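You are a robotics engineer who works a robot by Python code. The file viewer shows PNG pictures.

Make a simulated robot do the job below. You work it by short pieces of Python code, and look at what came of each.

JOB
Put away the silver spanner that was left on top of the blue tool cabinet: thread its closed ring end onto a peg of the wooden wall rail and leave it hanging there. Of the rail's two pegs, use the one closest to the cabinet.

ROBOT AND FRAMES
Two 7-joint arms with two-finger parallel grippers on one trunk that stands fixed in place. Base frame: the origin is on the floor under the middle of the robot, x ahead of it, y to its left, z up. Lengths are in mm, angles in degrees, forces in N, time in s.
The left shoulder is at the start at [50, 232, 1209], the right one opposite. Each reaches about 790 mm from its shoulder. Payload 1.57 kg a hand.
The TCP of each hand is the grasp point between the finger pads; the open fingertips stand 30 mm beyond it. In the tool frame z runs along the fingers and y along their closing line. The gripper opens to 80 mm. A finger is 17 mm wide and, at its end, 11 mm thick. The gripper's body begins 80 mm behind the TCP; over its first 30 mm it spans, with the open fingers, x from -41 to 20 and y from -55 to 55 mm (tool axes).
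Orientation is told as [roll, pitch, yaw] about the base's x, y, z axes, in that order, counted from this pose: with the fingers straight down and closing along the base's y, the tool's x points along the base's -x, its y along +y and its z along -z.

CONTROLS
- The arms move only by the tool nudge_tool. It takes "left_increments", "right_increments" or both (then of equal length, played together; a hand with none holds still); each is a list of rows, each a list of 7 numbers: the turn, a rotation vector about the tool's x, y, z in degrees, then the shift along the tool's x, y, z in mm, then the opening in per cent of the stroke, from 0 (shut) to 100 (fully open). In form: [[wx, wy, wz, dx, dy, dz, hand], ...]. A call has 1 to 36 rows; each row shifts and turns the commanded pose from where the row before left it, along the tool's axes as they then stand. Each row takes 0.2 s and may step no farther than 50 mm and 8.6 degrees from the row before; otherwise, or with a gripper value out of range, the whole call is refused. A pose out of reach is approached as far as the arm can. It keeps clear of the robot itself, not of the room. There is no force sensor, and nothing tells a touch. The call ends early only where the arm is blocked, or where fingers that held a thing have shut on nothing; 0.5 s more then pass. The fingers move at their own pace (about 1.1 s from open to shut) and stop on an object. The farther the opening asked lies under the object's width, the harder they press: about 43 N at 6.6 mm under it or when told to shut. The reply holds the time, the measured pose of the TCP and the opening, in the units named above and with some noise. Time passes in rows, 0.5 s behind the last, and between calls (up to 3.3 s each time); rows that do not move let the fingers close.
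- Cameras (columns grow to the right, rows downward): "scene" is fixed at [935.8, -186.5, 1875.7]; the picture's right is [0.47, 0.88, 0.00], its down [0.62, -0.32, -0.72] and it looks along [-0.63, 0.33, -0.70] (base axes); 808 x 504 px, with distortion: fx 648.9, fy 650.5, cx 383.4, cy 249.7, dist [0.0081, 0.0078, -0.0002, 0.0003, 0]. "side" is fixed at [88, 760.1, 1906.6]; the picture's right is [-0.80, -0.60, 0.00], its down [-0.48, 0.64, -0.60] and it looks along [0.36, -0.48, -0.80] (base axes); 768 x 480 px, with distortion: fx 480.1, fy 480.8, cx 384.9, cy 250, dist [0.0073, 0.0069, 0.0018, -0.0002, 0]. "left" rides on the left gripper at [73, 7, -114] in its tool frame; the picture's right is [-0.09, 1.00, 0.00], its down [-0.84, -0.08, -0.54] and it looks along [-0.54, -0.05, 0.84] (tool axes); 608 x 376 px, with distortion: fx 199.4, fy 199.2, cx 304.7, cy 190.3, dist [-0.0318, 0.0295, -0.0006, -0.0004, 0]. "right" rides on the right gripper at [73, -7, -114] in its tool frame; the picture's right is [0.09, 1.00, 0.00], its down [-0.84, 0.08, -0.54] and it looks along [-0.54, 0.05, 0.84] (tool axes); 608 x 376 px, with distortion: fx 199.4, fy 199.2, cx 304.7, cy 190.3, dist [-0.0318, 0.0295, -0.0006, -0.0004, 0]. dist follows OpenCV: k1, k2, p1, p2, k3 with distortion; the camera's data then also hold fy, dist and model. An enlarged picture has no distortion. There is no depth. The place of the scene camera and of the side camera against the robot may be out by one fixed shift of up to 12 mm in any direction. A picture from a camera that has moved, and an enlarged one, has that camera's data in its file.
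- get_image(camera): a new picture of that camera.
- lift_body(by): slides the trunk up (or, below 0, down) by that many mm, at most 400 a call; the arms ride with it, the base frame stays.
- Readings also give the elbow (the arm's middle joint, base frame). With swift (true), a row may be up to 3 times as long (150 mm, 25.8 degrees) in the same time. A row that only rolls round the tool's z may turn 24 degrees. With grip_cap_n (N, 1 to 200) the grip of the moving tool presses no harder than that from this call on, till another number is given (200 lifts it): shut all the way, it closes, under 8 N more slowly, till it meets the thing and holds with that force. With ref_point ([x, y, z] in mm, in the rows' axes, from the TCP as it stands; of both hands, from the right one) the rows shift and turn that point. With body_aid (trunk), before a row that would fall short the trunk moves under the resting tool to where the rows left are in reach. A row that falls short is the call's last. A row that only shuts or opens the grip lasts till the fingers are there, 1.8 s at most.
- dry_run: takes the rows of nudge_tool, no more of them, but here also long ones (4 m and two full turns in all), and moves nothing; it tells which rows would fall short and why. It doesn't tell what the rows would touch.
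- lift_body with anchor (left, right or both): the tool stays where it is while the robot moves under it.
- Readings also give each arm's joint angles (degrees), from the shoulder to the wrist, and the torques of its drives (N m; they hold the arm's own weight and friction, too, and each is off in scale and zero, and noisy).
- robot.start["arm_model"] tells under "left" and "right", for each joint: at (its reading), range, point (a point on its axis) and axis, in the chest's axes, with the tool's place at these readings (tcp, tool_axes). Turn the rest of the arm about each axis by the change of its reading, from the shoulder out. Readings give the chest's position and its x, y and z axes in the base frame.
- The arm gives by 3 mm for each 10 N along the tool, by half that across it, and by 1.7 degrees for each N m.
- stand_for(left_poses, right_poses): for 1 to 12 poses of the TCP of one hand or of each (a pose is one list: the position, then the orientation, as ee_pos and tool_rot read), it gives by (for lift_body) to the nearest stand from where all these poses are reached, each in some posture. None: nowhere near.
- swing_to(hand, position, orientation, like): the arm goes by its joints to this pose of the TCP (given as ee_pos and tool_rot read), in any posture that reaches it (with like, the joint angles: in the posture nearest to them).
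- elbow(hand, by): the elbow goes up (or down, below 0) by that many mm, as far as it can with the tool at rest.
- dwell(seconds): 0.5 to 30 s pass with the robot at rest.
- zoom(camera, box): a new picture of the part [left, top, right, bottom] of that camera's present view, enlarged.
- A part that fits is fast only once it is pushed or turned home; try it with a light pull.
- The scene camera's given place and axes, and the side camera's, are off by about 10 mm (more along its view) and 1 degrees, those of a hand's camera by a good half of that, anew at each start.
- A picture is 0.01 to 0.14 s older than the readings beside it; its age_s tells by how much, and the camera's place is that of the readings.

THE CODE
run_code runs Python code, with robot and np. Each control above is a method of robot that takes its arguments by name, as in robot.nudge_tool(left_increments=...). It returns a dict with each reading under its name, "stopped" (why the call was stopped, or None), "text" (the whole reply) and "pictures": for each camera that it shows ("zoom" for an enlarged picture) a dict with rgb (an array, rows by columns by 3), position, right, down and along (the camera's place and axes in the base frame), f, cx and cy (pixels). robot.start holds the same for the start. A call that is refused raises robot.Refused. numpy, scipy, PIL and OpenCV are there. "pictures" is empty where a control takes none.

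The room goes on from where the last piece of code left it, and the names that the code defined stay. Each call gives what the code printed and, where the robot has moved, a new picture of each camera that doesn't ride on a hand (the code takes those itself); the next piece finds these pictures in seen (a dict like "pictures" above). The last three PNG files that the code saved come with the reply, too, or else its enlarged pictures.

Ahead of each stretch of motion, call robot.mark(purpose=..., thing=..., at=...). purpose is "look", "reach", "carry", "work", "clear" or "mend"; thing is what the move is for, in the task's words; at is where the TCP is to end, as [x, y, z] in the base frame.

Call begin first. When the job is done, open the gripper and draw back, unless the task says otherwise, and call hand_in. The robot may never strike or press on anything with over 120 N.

Request:
begin()

```text
The code runs in /workdir/runs/start0.
clock: 0.0
left_ee_pos: [333.1, 418.3, 1335.9]
left_tool_rot: [0.0, 0.0, 0.1]
left_finger_gap: 80.4
left_joint angles: [-2.3, 134.6, 23.5, 77.2, 133.4, -113.4, 7.3]
left_joint torques: [5.1, 7.9, 3.22, -3.3, -0.02, -0.09, -0.15]
left_elbow: [77.4, 438.2, 1420.5]
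right_ee_pos: [393.6, -320.2, 1288.6]
right_tool_rot: [0.1, -0.1, 0.0]
right_finger_gap: 80.2
right_joint angles: [144.2, 50.4, -111.3, 83.5, -58.4, 115.2, -146.2]
right_joint torques: [9.21, -5.48, 5.21, -1.7, -0.03, 0.1, -0.03]
right_elbow: [173.3, -446.2, 1366.8]
trunk travel left (down, up): [-377.0, 65.0]
chest position: [0.7, -0.5, 1208.9]
chest axes: [[1.0, 0.0, 0.0], [0.0, 1.0, 0.0], [0.0, 0.0, 1.0]]
at 0 s; pictures: scene, side
```

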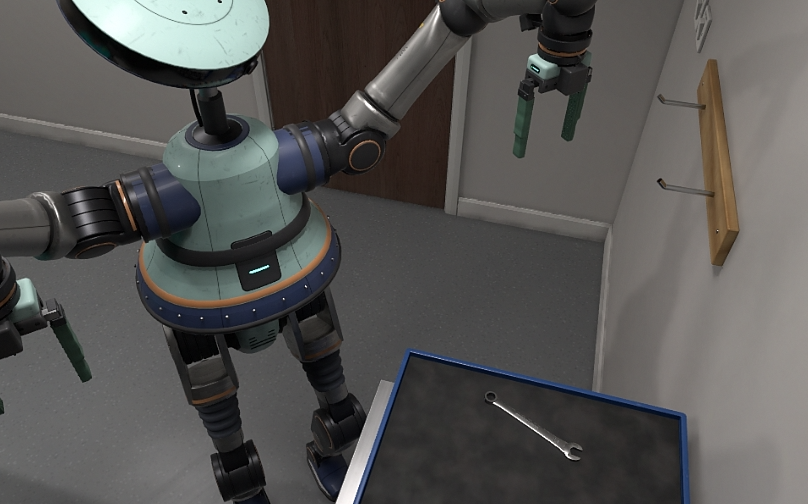

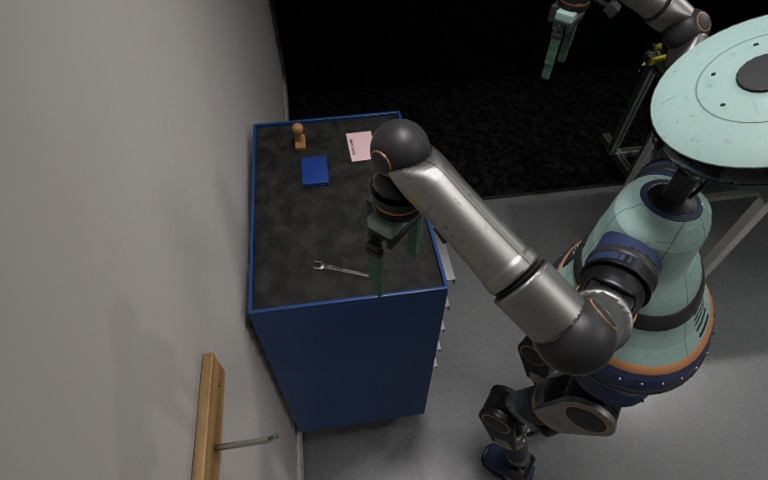

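```python
import numpy as np, cv2, json
from PIL import Image
print(robot.start.keys())
print(robot.start['arm_model'])
for k,v in robot.start['pictures'].items():
    print(k,{a:b for a,b in v.items() if a!='rgb'})
def save(p,n): Image.fromarray(p['rgb']).save(n)
z1=robot.zoom(camera='scene',box=[470,375,600,475])['pictures']['zoom']; save(z1,'z1.png')
z2=robot.zoom(camera='scene',box=[640,50,760,280])['pictures']['zoom']; save(z2,'z2.png')
z3=robot.zoom(camera='side',box=[180,340,300,480])['pictures']['zoom']; save(z3,'z3.png')
for z in (z1,z2,z3): print(z['rgb'].shape,{a:b for a,b in z.items() if a!='rgb'})
```

```text
dict_keys(['stopped', 'text', 'clock', 'left_ee_pos', 'left_tool_rot', 'left_finger_gap', 'left_joint angles', 'left_joint torques', 'left_elbow', 'right_ee_pos', 'right_tool_rot', 'right_finger_gap', 'right_joint angles', 'right_joint torques', 'right_elbow', 'trunk travel left (down, up)', 'chest position', 'chest axes', 'pictures', 'arm_model'])
{'left': {'at': [-2.32, 134.65, 23.54, 77.18, 133.38, -113.36, 7.33], 'range': [[-66.0, 170.0], [-23.0, 147.0], [-147.0, 147.0], [2.0, 144.0], [-164.0, 164.0], [-115.0, 115.0], [-172.0, 172.0]], 'point': [[50.0, 167.7, 0.0], [50.0, 232.1, 0.0], [52.5, 294.9, 62.0], [76.9, 436.0, 211.7], [156.4, 440.5, 260.5], [332.9, 418.1, 337.3], [332.9, 418.1, 282.3]], 'axis': [[0.0, -1.0, 0.0], [0.9992, 0.0, -0.0405], [-0.0285, -0.7114, -0.7022], [0.3727, 0.6443, -0.6678], [-0.9107, 0.1158, -0.3965], [-0.1265, -0.992, 0.0009], [0.0001, 0.0008, 1.0]], 'slides': [False, False, False, False, False, False, False], 'tcp': [332.9, 417.9, 127.3], 'tool_axes': [[-1.0, -0.0011, 0.0001], [-0.0011, 1.0, -0.0008], [-0.0001, -0.0008, -1.0]]}, 'right': {'at': [144.24, 50.35, -111.35, 83.46, -58.44, 115.16, -146.2], 'range': [[-66.0, 170.0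], [-23.0, 147.0], [-147.0, 147.0], [2.0, 144.0], [-164.0, 164.0], [-115.0, 115.0], [-172.0, 172.0]], 'point': [[50.0, -167.7, 0.0], [50.0, -232.1, 0.0], [82.9, -300.1, 45.7], [174.1, -447.0, 159.9], [248.5, -417.8, 208.1], [394.3, -320.4, 290.6], [394.3, -320.3, 235.6]], 'axis': [[0.0, -1.0, 0.0], [0.8114, 0.0, -0.5844], [0.3729, -0.77, 0.5177], [-0.592, 0.2322, 0.7718], [0.7523, 0.5027, 0.4258], [-0.5562, 0.8311, 0.0016], [-0.0003, 0.0017, -1.0]], 'slides': [False, False, False, False, False, False, False], 'tcp': [394.2, -320.0, 80.6], 'tool_axes': [[-1.0, 0.0002, 0.0003], [0.0002, 1.0, 0.0017], [-0.0003, 0.0017, -1.0]]}}
scene {'position': array([ 935.8, -186.5, 1875.7]), 'right': array([0.4658, 0.8849, 0.    ]), 'down': array([ 0.6168, -0.3247, -0.7171]), 'along': array([-0.6345,  0.334 , -0.697 ]), 'f': 648.9, 'cx': 383.4, 'cy': 249.7, 'fy': 650.5, 'dist': array([ 0.0081,  0.0078, -0.0002,  0.0003,  0.    ]), 'model': 'radial', 'age_s': 0.067}
right {'position': array([ 321.1, -326.7, 1403.3]), 'right': array([-0.0915,  0.9958,  0.0017]), 'down': array([0.8369, 0.0759, 0.5422]), 'along': array([ 0.5397,  0.051 , -0.8403]), 'f': 199.4, 'cx': 304.7, 'cy': 190.3, 'fy': 199.2, 'dist': array([-0.0318,  0.0295, -0.0006, -0.0004,  0.    ]), 'model': 'radial', 'age_s': 0.028}
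left {'position': array([ 259.7,  426. , 1450.7]), 'right': array([ 9.00e-02,  9.96e-01, -1.00e-04]), 'down': array([ 0.8368, -0.0756,  0.5423]), 'along': array([ 0.5401, -0.0488, -0.8402]), 'f': 199.4, 'cx': 304.7, 'cy': 190.3, 'fy': 199.2, 'dist': array([-0.0318,  0.0295, -0.0006, -0.0004,  0.    ]), 'model': 'radial', 'age_s': 0.044}
side {'position': array([  88. ,  760.1, 1906.6]), 'right': array([-0.8005, -0.5993,  0.    ]), 'down': array([-0.4773,  0.6376, -0.6046]), 'along': array([ 0.3623, -0.484 , -0.7965]), 'f': 480.1, 'cx': 384.9, 'cy': 250.0, 'fy': 480.8, 'dist': array([ 0.0073,  0.0069,  0.0018, -0.0002,  0.    ]), 'model': 'radial', 'age_s': 0.059}
(507, 808, 3) {'position': array([ 935.8, -186.5, 1875.7]), 'right': array([0.4658, 0.8849, 0.    ]), 'down': array([ 0.6168, -0.3247, -0.7171]), 'along': array([-0.6345,  0.334 , -0.697 ]), 'f': 3298.8, 'cx': -365.6, 'cy': -634.6, 'age_s': 0.067}
(507, 808, 3) {'position': array([ 935.8, -186.5, 1875.7]), 'right': array([0.4658, 0.8849, 0.    ]), 'down': array([ 0.6168, -0.3247, -0.7171]), 'along': array([-0.6345,  0.334 , -0.697 ]), 'f': 1436.5, 'cx': -133.6, 'cy': 439.7, 'age_s': 0.067}
(480, 768, 3) {'position': array([  88. ,  760.1, 1906.6]), 'right': array([-0.8005, -0.5993,  0.    ]), 'down': array([-0.4773,  0.6376, -0.6046]), 'along': array([ 0.3623, -0.484 , -0.7965]), 'f': 1657.9, 'cx': 882.6, 'cy': -309.1, 'age_s': 0.059}
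at 0 s; pictures: z1.png, z2.png, z3.png
```

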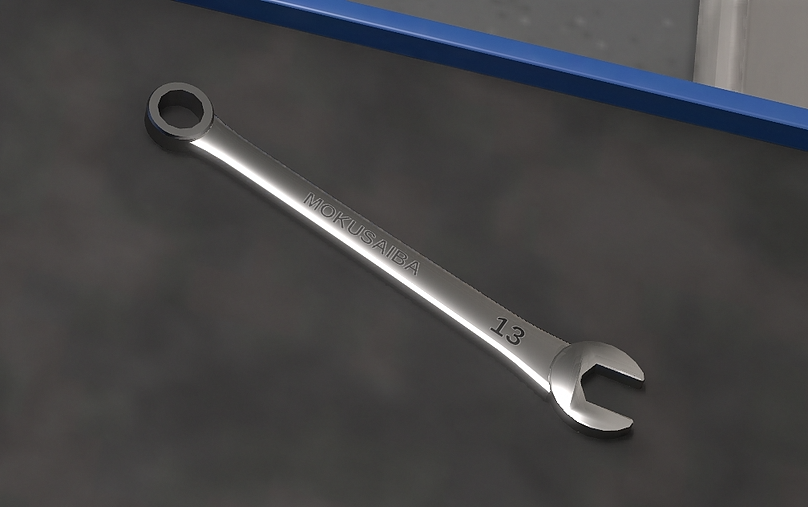

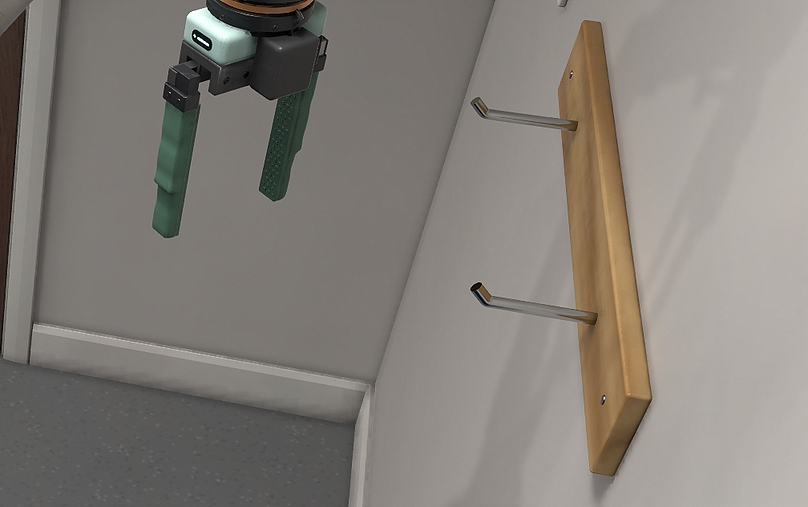

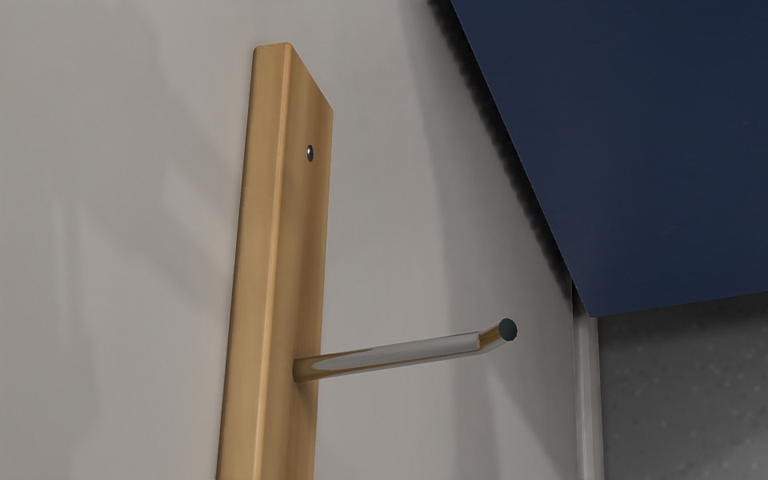

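```python
z4=robot.zoom(camera='side',box=[290,230,420,310])['pictures']['zoom']; save(z4,'z4.png')
L0=robot.get_image(camera='left')['pictures']['left']; 
Image.fromarray(L0['rgb']).resize((1216,752),Image.LANCZOS).save('L0.png')
R0=robot.get_image(camera='right')['pictures']['right']; 
Image.fromarray(R0['rgb']).resize((1216,752),Image.LANCZOS).save('R0.png')
for z in (z4,L0,R0): print(z['rgb'].shape,{a:b for a,b in z.items() if a!='rgb'})
```

```text
(480, 768, 3) {'position': array([  88. ,  760.1, 1906.6]), 'right': array([-0.8005, -0.5993,  0.    ]), 'down': array([-0.4773,  0.6376, -0.6046]), 'along': array([ 0.3623, -0.484 , -0.7965]), 'f': 2836.5, 'cx': 560.5, 'cy': 122.1, 'age_s': 0.059}
(376, 608, 3) {'position': array([ 259.7,  426. , 1450.7]), 'right': array([ 9.00e-02,  9.96e-01, -1.00e-04]), 'down': array([ 0.8368, -0.0756,  0.5423]), 'along': array([ 0.5401, -0.0488, -0.8402]), 'f': 199.4, 'cx': 304.7, 'cy': 190.3, 'fy': 199.2, 'dist': array([-0.0318,  0.0295, -0.0006, -0.0004,  0.    ]), 'model': 'radial', 'age_s': 0.044}
(376, 608, 3) {'position': array([ 321.1, -326.7, 1403.3]), 'right': array([-0.0915,  0.9958,  0.0017]), 'down': array([0.8369, 0.0759, 0.5422]), 'along': array([ 0.5397,  0.051 , -0.8403]), 'f': 199.4, 'cx': 304.7, 'cy': 190.3, 'fy': 199.2, 'dist': array([-0.0318,  0.0295, -0.0006, -0.0004,  0.    ]), 'model': 'radial', 'age_s': 0.028}
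at 0 s; pictures: z4.png, L0.png, R0.png
```

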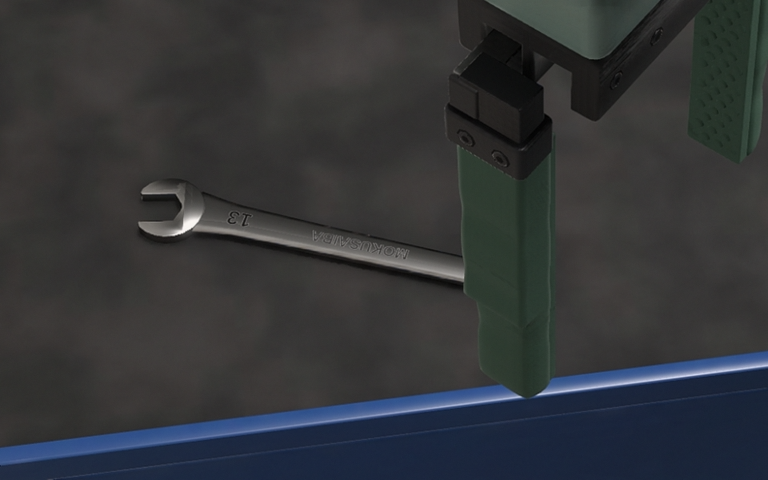

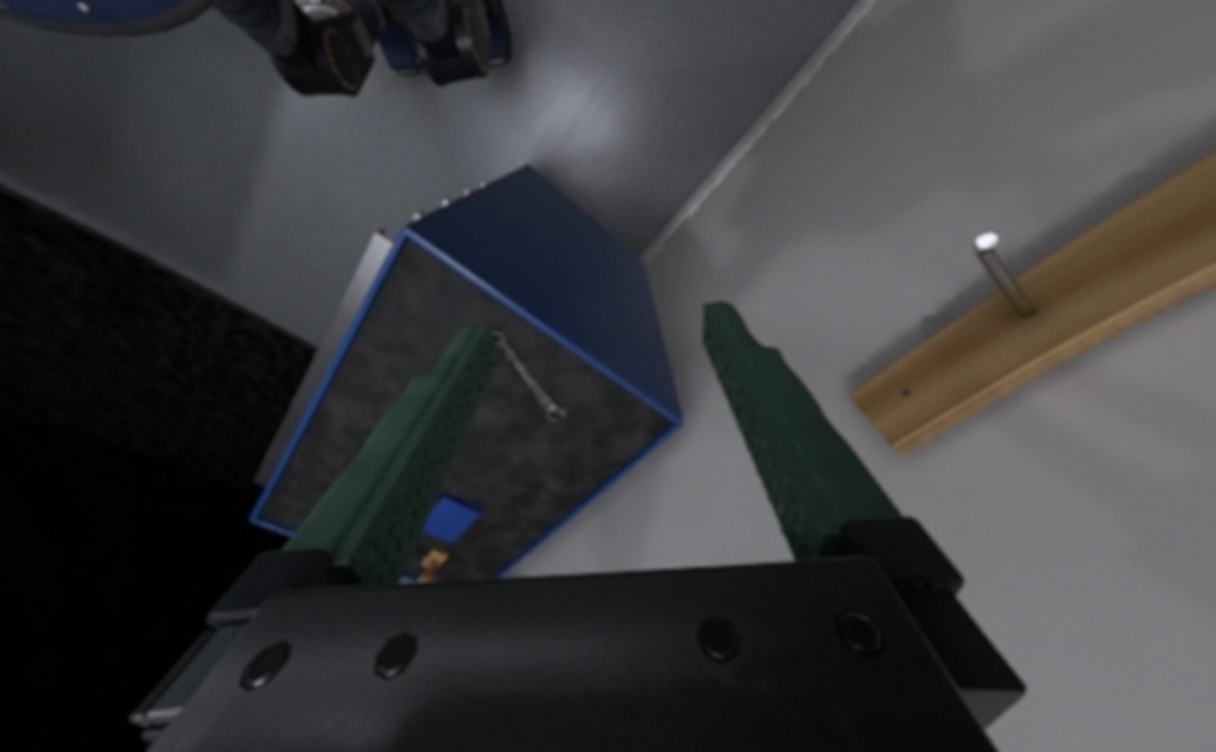

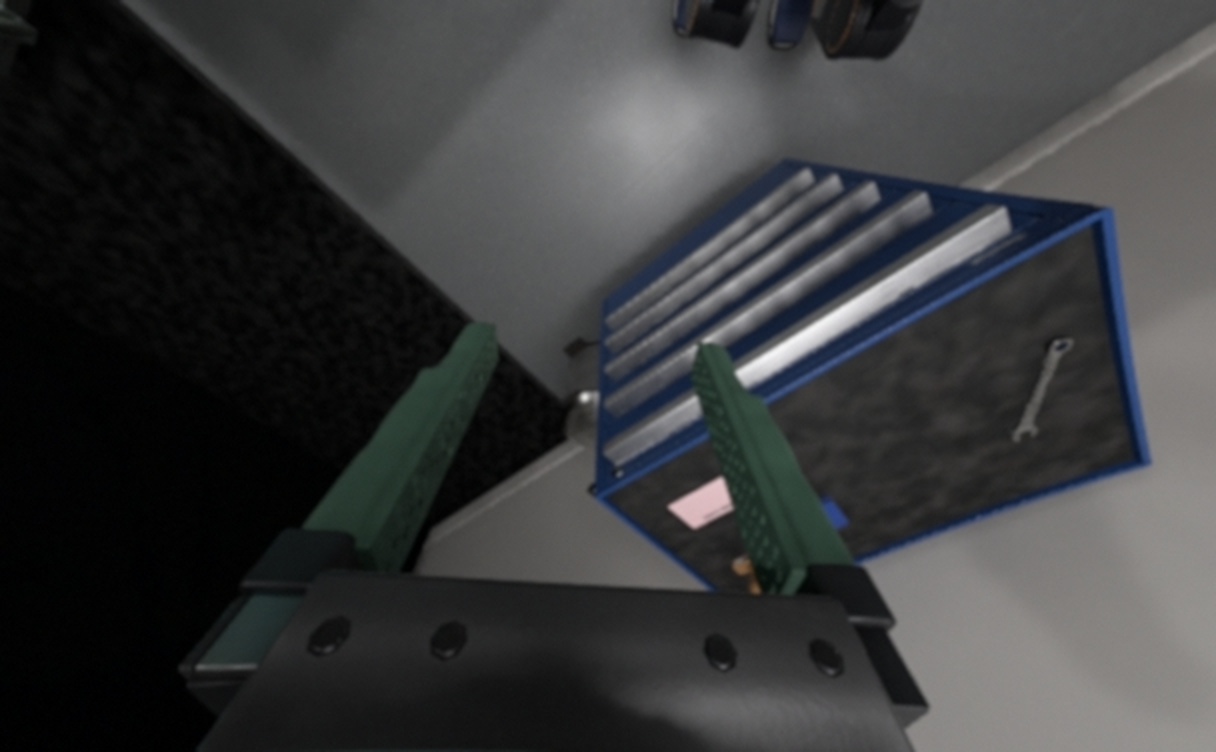

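```python
from scipy.spatial.transform import Rotation as Rot
from scipy.optimize import least_squares
def camR(c):
    R=np.array([c['right'],c['down'],c['along']],float)
    u,s,vt=np.linalg.svd(R); return u@vt
def norm_xy(c,uv):
    fy=c.get('fy',c['f'])
    if 'dist' in c:
        K=np.array([[c['f'],0,c['cx']],[0,fy,c['cy']],[0,0,1.]])
        return cv2.undistortPoints(np.array([[uv]],float),K,np.array(c['dist'],float))[0,0]
    return np.array([(uv[0]-c['cx'])/c['f'],(uv[1]-c['cy'])/fy])
def ray(c,uv):
    x,y=norm_xy(c,uv); d=camR(c).T@np.array([x,y,1.]); return np.array(c['position'],float),d/np.linalg.norm(d)
def proj(c,P):
    p=camR(c)@(np.array(P,float)-c['position']); x,y=p[:2]/p[2]
    if 'dist' in c:
        k1,k2,p1,p2,k3=c['dist']; r2=x*x+y*y; s=1+k1*r2+k2*r2*r2
        x,y=x*s+2*p1*x*y+p2*(r2+2*x*x), y*s+p1*(r2+2*y*y)+2*p2*x*y
    return np.array([c['f']*x+c['cx'],c.get('fy',c['f'])*y+c['cy']])
def tri(obs):
    A=np.zeros((3,3));b=np.zeros(3);rs=[ray(c,uv) for c,uv in obs]
    for o,d in rs:
        M=np.eye(3)-np.outer(d,d);A+=M;b+=M@o
    P=np.linalg.solve(A,b)
    return P,[round(float(np.linalg.norm(np.cross(P-o,d))),1) for o,d in rs]
def onz(c,uv,z):
    o,d=ray(c,uv); return o+d*(z-o[2])/d[2]
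np.set_printoptions(precision=2,suppress=True,linewidth=150)
S0=robot.start['pictures']['scene'];D0=robot.start['pictures']['side']
print('jaw',tri([(z1,(583,385)),(z4,(181,208))]))
print('13',tri([(z1,(508,331)),(z4,(239,219))]))
print('M',tri([(z1,(311,201)),(z4,(404,254))]))
print('ring',tri([(z1,(180,110)),(R0,(1062/2,345/2))]))
print('pegtip',tri([(z2,(476,287)),(z3,(508,329))]), tri([(z2,(476,287)),(z3,(508,329)),(L0,(987/2,241/2))]))
print('pegbend',tri([(z2,(486,301)),(z3,(480,342))]))
print('pegbase',tri([(z2,(595,319)),(z3,(297,370))]),tri([(z2,(595,319)),(z3,(297,370)),(L0,(1027/2,312/2))]))
print('screw',tri([(z2,(603,399)),(z3,(310,153))]),tri([(z2,(603,399)),(z3,(310,153)),(L0,(906/2,393/2))]))
print('cab corner1',tri([(S0,(409,350)),(D0,(447,288))]),tri([(S0,(409,350)),(D0,(447,288)),(L0,(405/2,230/2)),(R0,(1111/2,209/2))]))
print('cab corner2',tri([(S0,(686,413)),(D0,(248,313))]),tri([(S0,(686,413)),(D0,(248,313)),(L0,(682/2,423/2)),(R0,(1150/2,463/2))]))
```

```text
jaw (array([623.06, 307.12, 947.5 ]), [0.6, 0.6])
13 (array([598.82, 297.61, 949.43]), [1.0, 1.0])
M (array([533.18, 270.67, 949.84]), [0.9, 0.9])
ring (array([496.96, 240.57, 973.41]), [0.7, 0.7])
pegtip (array([ 350.48,  683.28, 1151.24]), [1.7, 1.7]) (array([ 351.52,  684.32, 1155.27]), [5.0, 1.1, 5.3])
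pegbend (array([ 359.31,  692.63, 1139.42]), [3.3, 3.3])
pegbase (array([ 416.67,  750.92, 1140.13]), [1.6, 1.6]) (array([ 417.45,  751.22, 1143.84]), [4.3, 1.2, 4.4])
screw (array([ 487.98,  680.39, 1140.89]), [1.5, 1.5]) (array([ 489.43,  680.18, 1144.93]), [4.2, 2.4, 5.0])
cab corner1 (array([338.4 , 179.78, 948.96]), [0.7, 0.7]) (array([344.01, 179.86, 959.95]), [4.5, 9.3, 4.5, 11.0])
cab corner2 (array([659.96, 510.16, 956.95]), [0.7, 0.7]) (array([666.1 , 505.95, 959.61]), [5.6, 7.5, 1.8, 11.3])
at 0 s; pictures: none, as the robot has not moved
```

```python
def zoom(cam,cx,cy,w,name=None):
    W,H={'scene':(808,504),'side':(768,480),'left':(608,376),'right':(608,376)}[cam]
    h=w*H/W
    l=int(round(min(max(cx-w/2,0),W-w)));t=int(round(min(max(cy-h/2,0),H-h)))
    z=robot.zoom(camera=cam,box=[l,t,int(l+w),min(H,int(round(t+h)))])['pictures']['zoom']
    if name: save(z,name)
    return z
zp1=zoom('scene',685,188,90,'a.png')
zp2=zoom('side',248,442,90,'b.png')
zr=zoom('scene',500,402,60,'c.png')
for z in (zp1,zp2,zr): print(z['rgb'].shape,z['f'],z['cx'],z['cy'])
```

```text
(507, 808, 3) 5873.1 -2318.0 808.8
(480, 768, 3) 4113.5 1552.3 -1394.7
(507, 808, 3) 8739.3 -1165.0 -1785.0
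at 0 s; pictures: a.png, b.png, c.png
```

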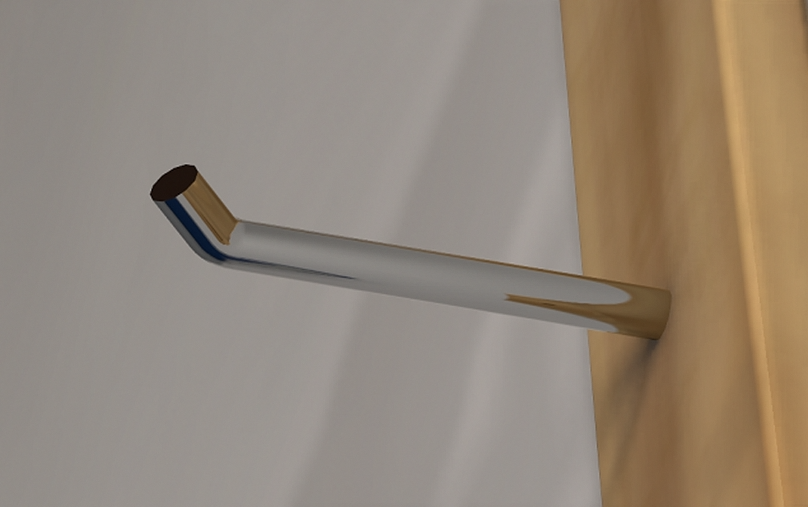

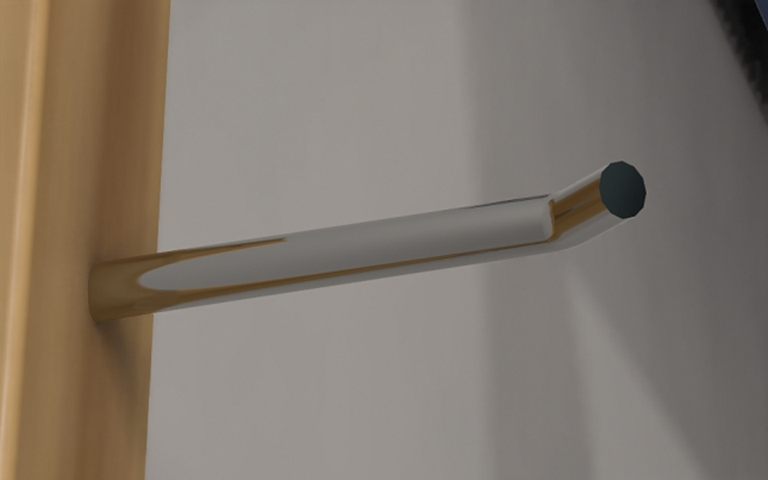

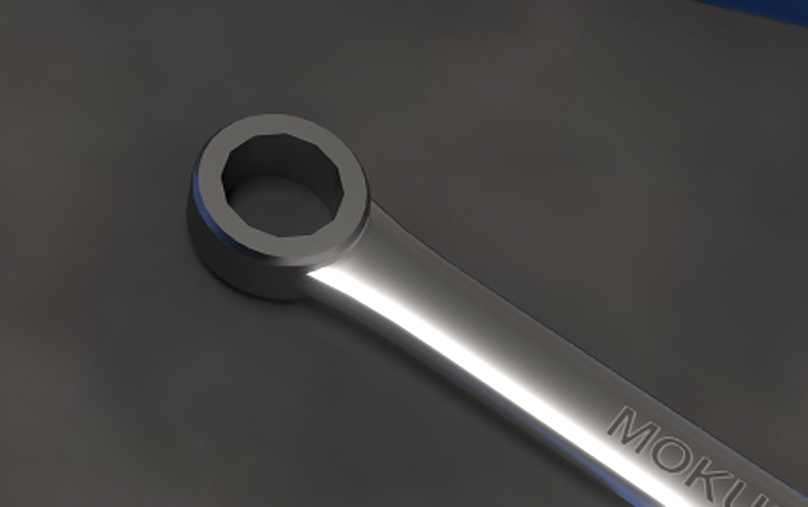

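```python
zf1=zoom('scene',545,130,120,'a.png')
zf2=zoom('side',395,262,128,'b.png')
zf3=zoom('left',304,190,220,'c.png')
for z in (zf1,zf2,zf3): print(z['rgb'].shape,z['f'],z['cx'],z['cy'])
```

```text
(507, 808, 3) 4378.9 -685.1 1054.6
(480, 768, 3) 2880.8 323.1 168.4
(378, 608, 3) 546.4 305.7 189.3
at 0 s; pictures: a.png, b.png, c.png
```

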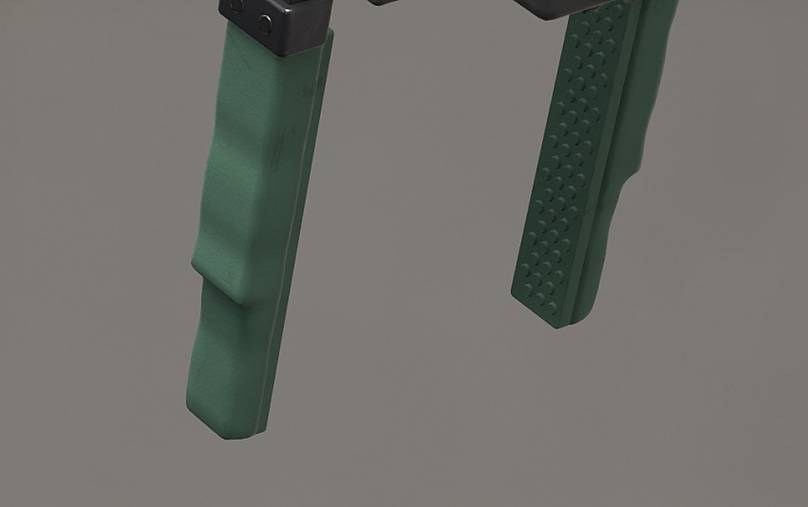

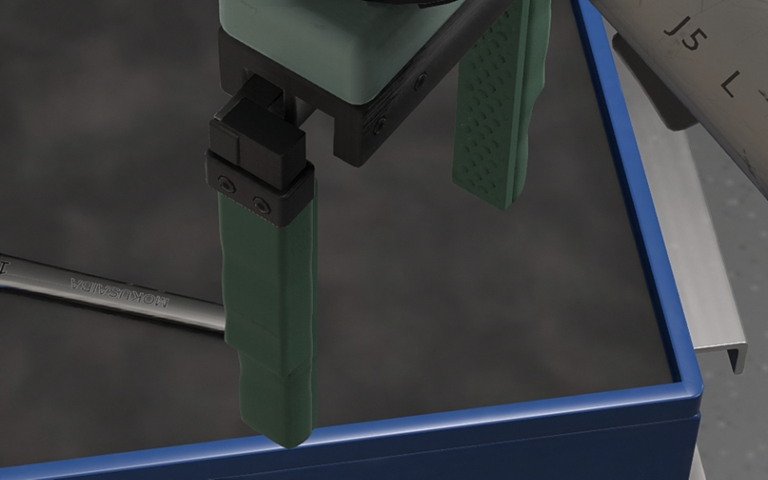

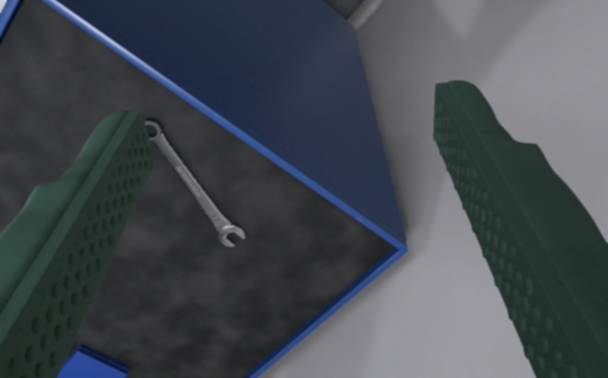

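```python
R0t=np.diag([-1.,1,-1])
def rpy2R(rpy): return Rot.from_euler('xyz',rpy,degrees=True).as_matrix()@R0t
def R2rpy(R): return Rot.from_matrix(R@R0t.T).as_euler('xyz',degrees=True)
st=robot.start
pL=np.array(st['left_ee_pos']);RL=rpy2R(st['left_tool_rot'])
pR=np.array(st['right_ee_pos']);RR=rpy2R(st['right_tool_rot'])
for sy in (-1,1):
  for sx in (-1,1):
    P=pL+RL@np.array([8.5*sx,40.1*sy,30]); print(sx,sy,P,proj(zf1,P),proj(zf2,P),proj(zf3,P))
am=st['arm_model']['left']
def fk(q,chest=(0.7,-0.5,1208.9),am=am):
    R=np.eye(3);t=np.zeros(3);pts=[]
    for i in range(7):
        a=np.array(am['axis'][i]);a=a/np.linalg.norm(a);p=np.array(am['point'][i])
        pts.append(R@p+t+chest)
        Ri=Rot.from_rotvec(a*np.radians(q[i]-am['at'][i])).as_matrix()
        t=R@(p-Ri@p)+t;R=R@Ri
    return R@np.array(am['tcp'])+t+chest,R@np.array(am['tool_axes']).T,np.array(pts)
rng=np.array(am['range'])
def ik(p,R,q0,chest=(0.7,-0.5,1208.9),w=0.02):
    def f(q):
        pp,RR_,_=fk(q,chest)
        return np.r_[pp-p,np.degrees(Rot.from_matrix(RR_@R.T).as_rotvec())*5,w*(q-q0)]
    s=least_squares(f,np.clip(q0,rng[:,0]+.01,rng[:,1]-.01),bounds=(rng[:,0],rng[:,1]))
    return s.x,np.linalg.norm(s.fun[:6])
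def frame(z,x):
    z=np.array(z,float);z/=np.linalg.norm(z);x=np.array(x,float);x-=z*(x@z);x/=np.linalg.norm(x)
    return np.c_[x,np.cross(z,x),z]
n=np.array([.707,.707,0]);up=np.array([0,0,1.])
q0=np.array(am['at'])
for sgn in (1,-1):
    print('ring toward tool x sign',sgn)
    Rg=frame([0,0,-1],sgn*np.array([-.925,-.38,0]));pg=np.array([550,277,975.])
    poses=[(pg,Rg)]
    for ang,ring in ((45,np.array([345,678,1160.])),(0,np.array([390,724,1140.]))):
        a=np.radians(ang);R=frame(n*np.cos(a)-up*np.sin(a),sgn*up)
        poses.append((ring-R@np.array([sgn*70,0,26]),R))
    for p,R in poses:
        print(p,R2rpy(R))
        sols=[]
        rs=np.random.RandomState(0)
        for k in range(12):
            q,e=ik(p,R,q0 if k==0 else rs.uniform(rng[:,0],rng[:,1]),w=0.005)
            if e<1: print('   ',q,fk(q)[2][3])
```

```text
-1 -1 [ 341.67  378.21 1305.9 ] [329.   412.32] [421.46 163.07] [175.14 168.77]
1 -1 [ 324.67  378.19 1305.9 ] [282.04 372.32] [474.68 194.16] [162.25 118.74]
-1 1 [ 341.53  458.41 1305.9 ] [615.19 314.17] [233.96 368.7 ] [437.6  147.72]
1 1 [ 324.53  458.39 1305.9 ] [566.4  276.29] [288.47 403.27] [439.91  95.15]
ring toward tool x sign 1
[550. 277. 975.] [ 0.    0.   22.33]
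    [ 82.29  38.46 -81.02  68.38  82.86 -91.63  51.67] [ 291.77  399.31 1179.37]
    [ 62.52 -17.84  41.08  68.37 131.98 111.91 172.  ] [ 309.9   153.86 1091.04]
    [113.14 -16.53 141.8   68.38  47.99  62.05 172.  ] [ 319.7   159.66 1306.79]
    [ 102.66   35.62 -118.6    68.34  -72.09   74.69 -129.97] [ 296.32  388.86 1254.25]
    [  68.62  -23.     54.83   68.34  -61.02 -105.45  -12.83] [ 313.25  131.56 1118.48]
    [  61.08  -16.15   37.35   68.35  -44.1  -113.54   -6.27] [ 308.91  161.3  1084.39]
    [  57.98   23.38  -28.24   68.33 -139.7   114.96 -141.2 ] [ 292.37  339.78 1078.48]
[ 297.    630.   1128.89] [   0.   45. -135.]
    [ -43.18   59.49   78.45  118.03   54.14  -90.21 -147.12] [ -37.14  495.24 1109.43]
    [  48.9   131.66  -59.05  117.99 -104.52   43.75   55.63] [ -80.43  463.   1336.86]
    [  65.43  126.05  -64.48  118.03   71.51  -55.37 -128.85] [ -90.09  480.29 1282.71]
    [  46.33  132.71  -58.42  118.03   76.09  -41.75 -123.58] [ -77.54  459.53 1345.72]
    [   7.18   46.52   58.    118.03   29.69 -112.6  -172.  ] [  85.01  456.94 1021.39]
    [   7.18   46.52   58.    118.03   29.69 -112.6  -172.  ] [  85.01  456.94 1021.39]
    [ 95.9    6.16  78.97 118.   -55.88 -87.68 101.35] [ 339.44  282.68 1242.61]
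    [ 170.     18.02  116.95  118.03   97.78   14.46 -111.4 ] [ 107.27  339.66 1477.68]
solution.py:74: UserWarning: Gimbal lock detected. Setting third angle to zero since it is not possible to uniquely determine all angles.
[ 371.62  705.62 1070.  ] [135.  90.   0.]
    [-55.52 141.61 -45.5  102.58  -8.86 -77.73  22.11] [ 241.59  425.64 1323.03]
    [-42.72  53.28  43.05 102.58 -26.3  -32.06 -90.46] [ -50.62  475.78 1077.65]
    [-55.21  60.33  45.39 102.58 148.62  36.96 105.14] [ -50.85  494.51 1121.25]
    [ 60.25   6.08  96.62 102.6   27.88 -64.56  93.86] [ 301.97  282.53 1062.66]
    [ -13.83   32.01   48.41  102.59    7.33  -26.18 -155.17] [  5.78 400.35 970.95]
    [ 14.14 108.63 -63.88 102.58 -30.89 -59.85 -27.42] [  40.36  516.38 1285.78]
    [  26.92    9.31   72.51  102.56 -145.63   46.15  -50.52] [186.21 298.05 955.25]
    [ 22.89 107.46 -69.74 102.58 -31.68 -58.27 -30.44] [  29.61  518.13 1276.53]
    [ 26.29 107.11 -72.09 102.58 -31.94 -57.69 -31.54] [  25.84  518.63 1273.02]
    [ -32.92   46.53   43.24  102.58  -18.49  -28.41 -107.97] [ -41.8   454.72 1039.26]
    [161.87  62.34 133.19 102.58 -25.59 -67.35 -11.93] [ 102.2   499.19 1322.3 ]
ring toward tool x sign -1
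[550. 277. 975.] [   0.      0.   -157.67]
    [  71.57   35.45  -60.84   68.3  -110.93  100.69   49.36] [ 290.94  388.21 1139.06]
    [ 100.33   36.52 -114.08   68.31  -75.35   76.76   50.66] [ 295.65  392.2  1245.26]
    [ 59.8  -14.42  33.81  68.33 139.79 115.    -4.48] [ 307.92  169.03 1078.37]
    [  62.59  -17.91   41.2    68.32  -48.13 -111.85  172.  ] [ 309.96  153.54 1091.39]
    [  67.98   33.55  -53.5    68.35   63.53 -104.03 -132.1 ] [ 290.89  380.96 1124.54]
    [  68.62  -23.     54.81   68.31  -61.01 -105.45  167.2 ] [ 313.25  131.55 1118.5 ]
    [  68.62  -23.     54.81   68.31  -61.01 -105.45  167.2 ] [ 313.25  131.55 1118.49]
[ 297.    630.   1128.89] [  0. -45.  45.]
    [ 43.41 133.98 -57.82 118.02  76.83 -39.35  57.27] [ -73.75  455.24 1355.91]
    [  13.27   43.78   56.94  118.02   24.65 -115.      2.87] [ 107.45  447.42 1015.72]
    [170.    18.03 116.92 118.02  97.76  14.49  68.61] [ 107.25  339.71 1477.66]
    [  54.61  129.52  -60.68  117.98 -105.9    47.99 -126.01] [ -85.48  469.84 1317.6 ]
    [  13.27   43.78   56.94  118.02   24.65 -115.      2.87] [ 107.45  447.42 1015.72]
    [ 97.72   5.85  79.95 118.   -56.89 -86.12 -79.72] [ 338.53  281.19 1251.44]
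    [  17.79  147.    -56.43  117.98  -97.77   15.44 -113.28] [ -11.48  405.93 1438.81]
    [  58.11   19.83   61.77  118.01  -25.46 -114.66  -47.72] [ 285.83  348.03 1073.72]
    [ -10.43   52.97   63.24  117.99 -138.94  104.79 -160.52] [  30.03  477.43 1046.85]
    [170.    18.03 116.92 118.03  97.77  14.49  68.6 ] [ 107.25  339.71 1477.66]
[ 371.62  705.62 1070.  ] [ 45. -90.   0.]
    [ -7.49 113.65 -51.36 102.56 -27.95 -64.51 161.95] [  76.57  507.61 1310.22]
    [ -6.21  26.45  51.94 102.58  17.58 -28.12   5.6 ] [ 35.19 376.85 952.43]
    [ 107.35  112.9  -127.49  102.56  -33.95  -42.66  119.04] [ -41.15  509.02 1167.44]
    [ -42.45  131.78  -43.11  102.57  -16.4   -74.64 -172.  ] [ 186.99  460.29 1336.34]
    [ 14.73  14.07  64.24 102.58  32.51 -38.82 -34.15] [130.62 320.63 939.08]
    [  74.38    9.03  106.77  102.58   21.94  -70.82 -100.61] [ 326.35  296.71 1125.88]
    [ -42.45  131.78  -43.11  102.57  -16.4   -74.64 -172.  ] [ 186.99  460.29 1336.34]
    [-27.87  42.75  44.05 102.57 -12.73 -26.93  60.86] [ -33.3   441.67 1019.35]
    [  -7.54   27.4    51.31  102.55 -164.     27.65 -171.25] [ 29.72 380.93 955.18]
    [  97.75   19.49  122.11  102.58    8.79  -77.75 -126.33] [ 321.6   345.82 1235.07]
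at 0 s; pictures: none, as the robot has not moved
```

```python
zg1=zoom('scene',70,375,140,'a.png')
zg2=zoom('side',560,50,128,'b.png')
zg3=zoom('left',490,165,200,'c.png')
for sy in (-1,1):
  for sx in (-1,1):
    P=pR+RR@np.array([8.5*sx,40.1*sy,30]); print(sx,sy,P,proj(zg1,P),proj(zg2,P))
```

```text
-1 -1 [ 402.15 -360.25 1258.54] [ 85.74 432.01] [366.62 277.31]
1 -1 [ 385.15 -360.25 1258.52] [ 76.33 363.84] [405.68 291.29]
-1 1 [ 402.15 -280.05 1258.68] [525.84 265.76] [279.87 367.23]
1 1 [ 385.15 -280.05 1258.66] [510.41 202.42] [319.81 382.19]
at 0 s; pictures: a.png, b.png, c.png
```

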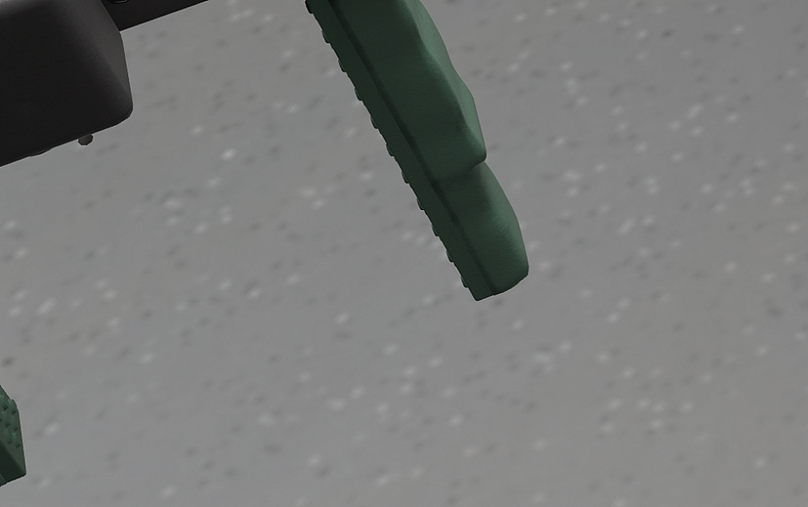

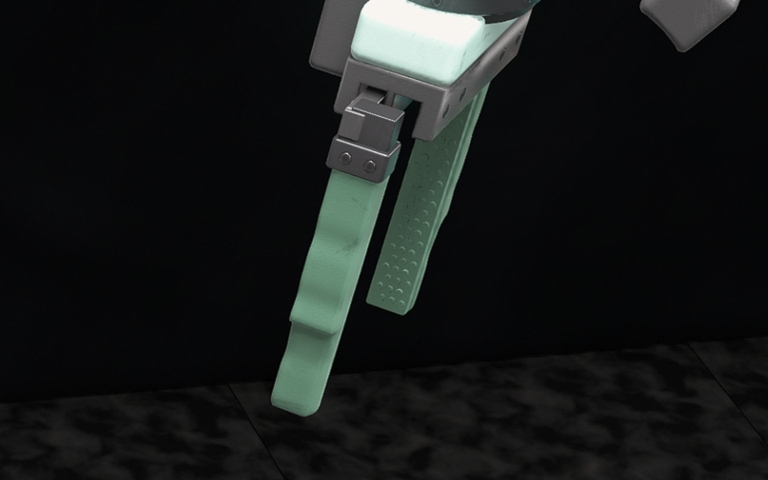

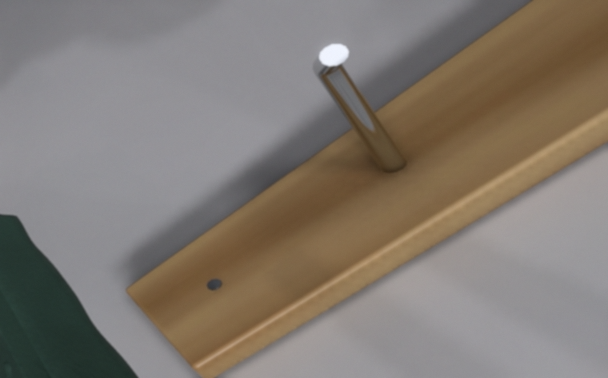

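```python
zj1=zoom('scene',565,447,60,'a.png')
zj2=zoom('side',338,268,64,'b.png')
zj3=zoom('right',520,175,200,'c.png')
```

```text
at 0 s; pictures: a.png, b.png, c.png
```

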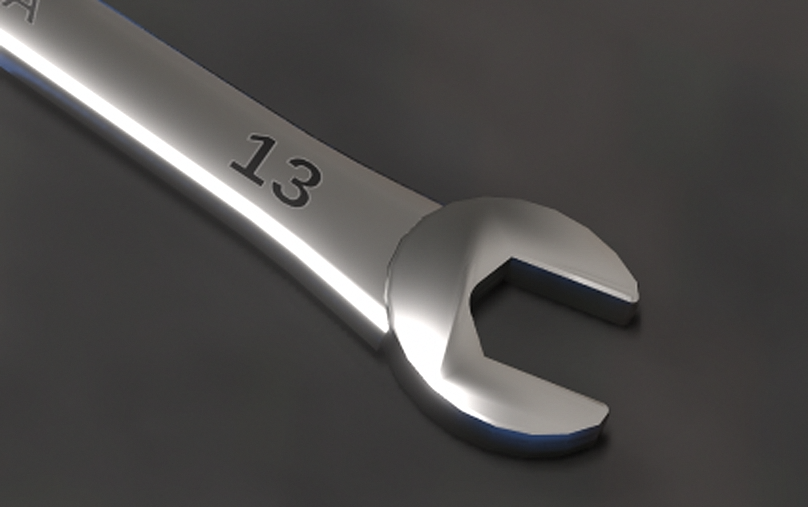

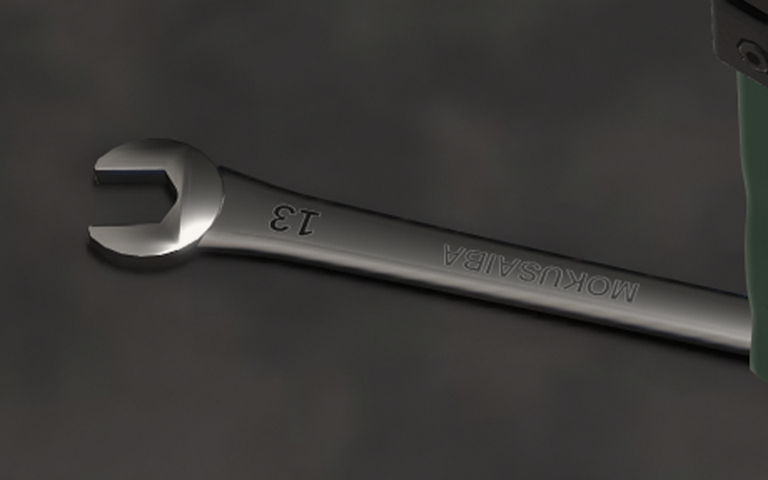

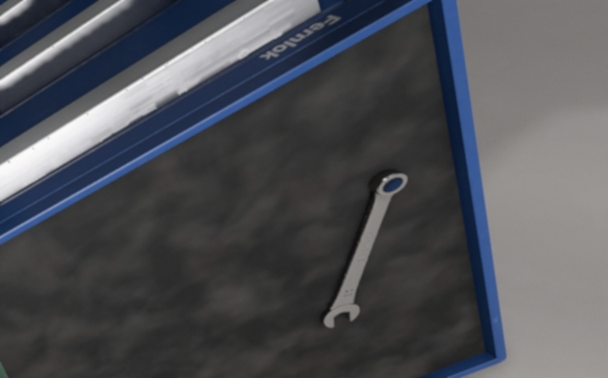

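```python
CAMS=['scene','side','left','right']
OBS=[]   # (cam, pic, name, uv, sigma_px, pose or None)
def meta(c): return {k:v for k,v in c.items() if k!='rgb'}
def add(cam,pic,name,uv,s=1.5,pose=None): OBS.append((cam,meta(pic),name,np.array(uv,float),s,pose))
def pose_of(r,h='left'): return (np.array(r[h+'_ee_pos'],float),rpy2R(r[h+'_tool_rot']),r[h+'_finger_gap'])
PL0=pose_of(st);PR0=pose_of(st,'right')
# finger corners: name ('F',sx,sy)
add('scene',zf1,('F',-1,1),(557,329),3,PL0);add('scene',zf1,('F',1,1),(511,293),3,PL0);add('scene',zf1,('F',-1,-1),(266,431),3,PL0)
add('side',zf2,('F',-1,-1),(452,180),3,PL0);add('side',zf2,('F',1,-1),(506,210),3,PL0)
add('left',zf3,('F',1,1),(436,83),1.5,PL0);add('left',zf3,('F',-1,1),(434,136),2,PL0);add('left',zf3,('F',1,-1),(140,110),1.5,PL0);add('left',zf3,('F',-1,-1),(153,163),2.5,PL0)
add('scene',zg1,('F',-1,1),(477,301),4,PR0);add('scene',zg1,('F',-1,-1),(26,474),4,PR0)
add('side',zg2,('F',-1,-1),(366,301),2,PR0);add('side',zg2,('F',1,-1),(404,316),2,PR0)
add('scene',zj1,'jA',(512,258),2);add('side',zj2,'jA',(159,227),2)
add('scene',zj1,'jB',(484,355),2);add('side',zj2,'jB',(165,170),2)
add('scene',zj1,'one',(246,175),2);add('side',zj2,'one',(308,210),2)
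add('scene',zj1,'jC',(470,303),3);add('side',zj2,'jC',(177,198),3);add('left',zf3,'jC',(229,233),1.5);add('right',zj3,'jC',(343,312),1.5)
add('scene',zr,'ring',(283,185),2);add('left',zf3,'ring',(151,130),1.5);add('right',zj3,'ring',(393,184.5),1.5)
add('scene',zr,'M',(632,432),3);add('side',zj2,'M',(625,290),3)
add('scene',zp1,'tip',(173,183),1.5);add('side',zp2,'tip',(623,189),1.5);add('left',zg3,'tip',(334,54.5),1)
add('scene',zp1,'bend',(222,240),4);add('side',zp2,'bend',(558,222),4)
add('scene',zp1,'base',(662,314),3);add('side',zp2,'base',(99,294),4);add('left',zg3,'base',(391,163),2)
add('scene',z2,'screw',(603,399),1.5);add('side',z3,'screw',(310,153),1.5);add('left',zg3,'screw',(214.5,284.5),1)
add('scene',S0,'c1',(409,350),1);add('side',zf2,'c1',(699,391),4);add('left',L0,'c1',(405/2,230/2),1);add('right',R0,'c1',(1111/2,209/2),1.5)
add('scene',S0,'c2',(686,413),1);add('side',D0,'c2',(248,313),1);add('left',zf3,'c2',(406,249),2);add('right',zj3,'c2',(505,358),3)
def corr(c,e):
    R=camR(c);c=dict(c)
    c['position']=np.array(c['position'],float)+R.T@e[:3]
    R2=Rot.from_rotvec(np.radians(e[3:6])).as_matrix()@R
    c['right'],c['down'],c['along']=R2
    return c
def BA(verbose=True,extra=None):
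    global E,PT,FG,COV
    names=sorted({o[2] for o in OBS if isinstance(o[2],str)})
    x0=[np.zeros(24),np.zeros(3)]
    for nme in names:
        oo=[o for o in OBS if o[2]==nme]
        if nme.startswith('T_'):
            x0.append(TINIT[nme])
        else: x0.append(tri([(o[1],o[3]) for o in oo])[0])
    x0=np.concatenate(x0)
    def unpack(x): return {c:x[6*i:6*i+6] for i,c in enumerate(CAMS)},x[24:27],{n_:x[27+3*i:30+3*i] for i,n_ in enumerate(names)}
    def f(x):
        e,fg,pt=unpack(x);r=[]
        for cam,pic,nme,uv,s,pose in OBS:
            if isinstance(nme,tuple): P=pose[0]+pose[1]@np.array([(8.5+fg[0])*nme[1],(pose[2]/2+fg[1])*nme[2],30+fg[2]])
            elif nme.startswith('T_'): P=pose[0]+pose[1]@pt[nme]
            else: P=pt[nme]
            r.append((proj(corr(pic,e[cam]),P)-uv)/s)
        for c in CAMS:
            r.append(e[c]/(np.array([10,10,15,.8,.8,.8]) if c in('scene','side') else np.array([4,4,7,.5,.5,.5])))
        r.append((fg-[0,.5,0])/np.array([.5,.7,.7]))
        if extra: r.append(np.array(extra(pt)))
        return np.concatenate(r)
    s=least_squares(f,x0);E,FG,PT=unpack(s.x);COV=np.linalg.inv(s.jac.T@s.jac);sd=unpack(np.sqrt(np.diag(COV)))
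    if verbose:
        print('cost',2*s.cost,'dof',len(s.fun)-len(s.x))
        for c in CAMS: print(c,E[c],sd[0][c])
        print('FG',FG)
        for n_ in names: print(n_,PT[n_],sd[2][n_])
        for i,o in enumerate(OBS):
            if np.abs(s.fun[2*i:2*i+2]).max()>1.5: print('  res',i,o[0],o[2],s.fun[2*i:2*i+2]*o[4])
TINIT={}
BA()
```

```text
cost 23.61674830740969 dof 58
scene [ 8.81  0.22 -0.56 -0.34 -0.16 -0.48] [3.95 4.16 1.02 0.27 0.24 0.12]
side [-10.56   3.01  -1.99  -0.62  -0.24  -0.39] [2.7  3.13 3.77 0.23 0.19 0.17]
left [ 3.44  1.16  6.17  0.37 -0.01 -0.4 ] [0.68 0.95 1.05 0.31 0.21 0.14]
right [-0.08 -2.27 -2.71 -0.16 -0.47  0.26] [3.47 3.37 4.76 0.35 0.29 0.31]
FG [-0.15  0.87 -0.05]
M [540.23 273.86 965.34] [1.69 1.11 2.01]
base [ 426.56  752.9  1148.98] [1.12 2.3  1.55]
bend [ 369.17  695.63 1149.4 ] [1.16 1.99 1.62]
c1 [345.45 185.35 966.84] [1.9  1.32 2.25]
c2 [666.95 508.34 969.14] [2.1  2.28 2.92]
jA [625.86 316.47 964.11] [1.7  1.26 2.23]
jB [633.99 305.38 964.79] [1.7  1.23 2.26]
jC [627.87 308.82 963.88] [1.71 1.26 2.25]
one [603.62 295.9  965.27] [1.68 1.17 2.15]
ring [493.12 256.49 966.94] [1.77 1.19 2.17]
screw [ 497.43  681.64 1150.09] [1.16 1.95 1.71]
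tip [ 360.11  686.23 1161.1 ] [0.97 1.84 1.34]
at 0 s; pictures: none, as the robot has not moved
```

```python
from scipy.spatial.transform import Slerp
def rows_from(p0,R0_,poses,grips):
    rows=[];p,R=np.array(p0,float),R0_
    if np.isscalar(grips): grips=[grips]*len(poses)
    for (p1,R1),g in zip(poses,grips):
        rows.append([float(v) for v in np.r_[np.degrees(Rot.from_matrix(R.T@R1).as_rotvec()),R.T@(p1-p),g]]);p,R=p1,R1
    return rows
def bez(P,t):
    P=[np.array(p,float) for p in P]
    while len(P)>1: P=[(1-t)*a+t*b for a,b in zip(P,P[1:])]
    return P[0]
def ease(t): return t*t*(3-2*t)
def slerp(A,B,t): return A@Rot.from_rotvec(Rot.from_matrix(A.T@B).as_rotvec()*t).as_matrix()
d=PT['jC']-PT['ring'];d[2]=0;d/=np.linalg.norm(d)
pg=PT['ring']+68*d;pg[2]=989
Rg=frame([0,0,-1],-d);print(pg,R2rpy(Rg))
pre=pg+[0,0,45]
N=16
path=[(bez([pL,pre+[-20,12,150],pre],ease((i+1)/N)),slerp(RL,Rg,ease((i+1)/N))) for i in range(N)]
rows=rows_from(pL,RL,path+[(pg,Rg)],40)
r=robot.dry_run(left_increments=rows);print(r['text'])
n=PT['base']-PT['bend'];n[2]=0;n/=np.linalg.norm(n);print(n)
tdir=PT['bend']-PT['tip'];print(tdir,np.linalg.norm(tdir),np.degrees(np.arctan2(-tdir[2],tdir@n)))
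def pegR(ang):
    a=np.radians(ang);return frame(n*np.cos(a)-up*np.sin(a),up)
ringT=np.array([68,0,26.])
ps=[list(pg)+list(R2rpy(Rg))]
for ang,ring in ((42,PT['tip']-tdir),(42,PT['bend']),(20,PT['bend']),(3,PT['bend']+45*n)):
    R=pegR(ang);ps.append(list(ring-R@ringT)+list(R2rpy(R)))
print(robot.stand_for(left_poses=[[float(v) for v in p] for p in ps])['text'])
for dz in (0,-50,-100):
    q=q0.copy();ch=(0.7,-0.5,1208.9+dz)
    for p,R in path+[(pg,Rg)]:
        q,e=ik(p,R,q,ch)
    print(dz,q,e,fk(q,ch)[2][3])
```

```text
[556.51 281.11 989.  ] [ 0.    0.   21.22]
left hand would fall short: row 15, 17 (row 15: joint 1, 2 at its end (1 is at the shoulder); short by 6.0 mm and 0.0 degrees; another posture of the arm reaches the last pose; with body_aid the robot looks for a place from which the rows are in reach)
[0.71 0.71 0.  ]
[  9.06   9.4  -11.7 ] 17.53630277209986 41.86861457387333
by: 0.0
0 [-66.   147.    43.75  71.53 121.34 -66.59  45.27] 13.688053665881569 [ 289.05  380.41 1299.22]
-50 [-66.   147.    52.29  66.53 118.46 -77.18  44.87] 2.990281199436509 [ 289.15  378.74 1251.68]
-100 [-66.   146.62  62.09  62.54 114.07 -87.29  44.89] 0.001867111940086811 [ 288.02  378.87 1204.31]
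at 0 s; pictures: scene, side
```

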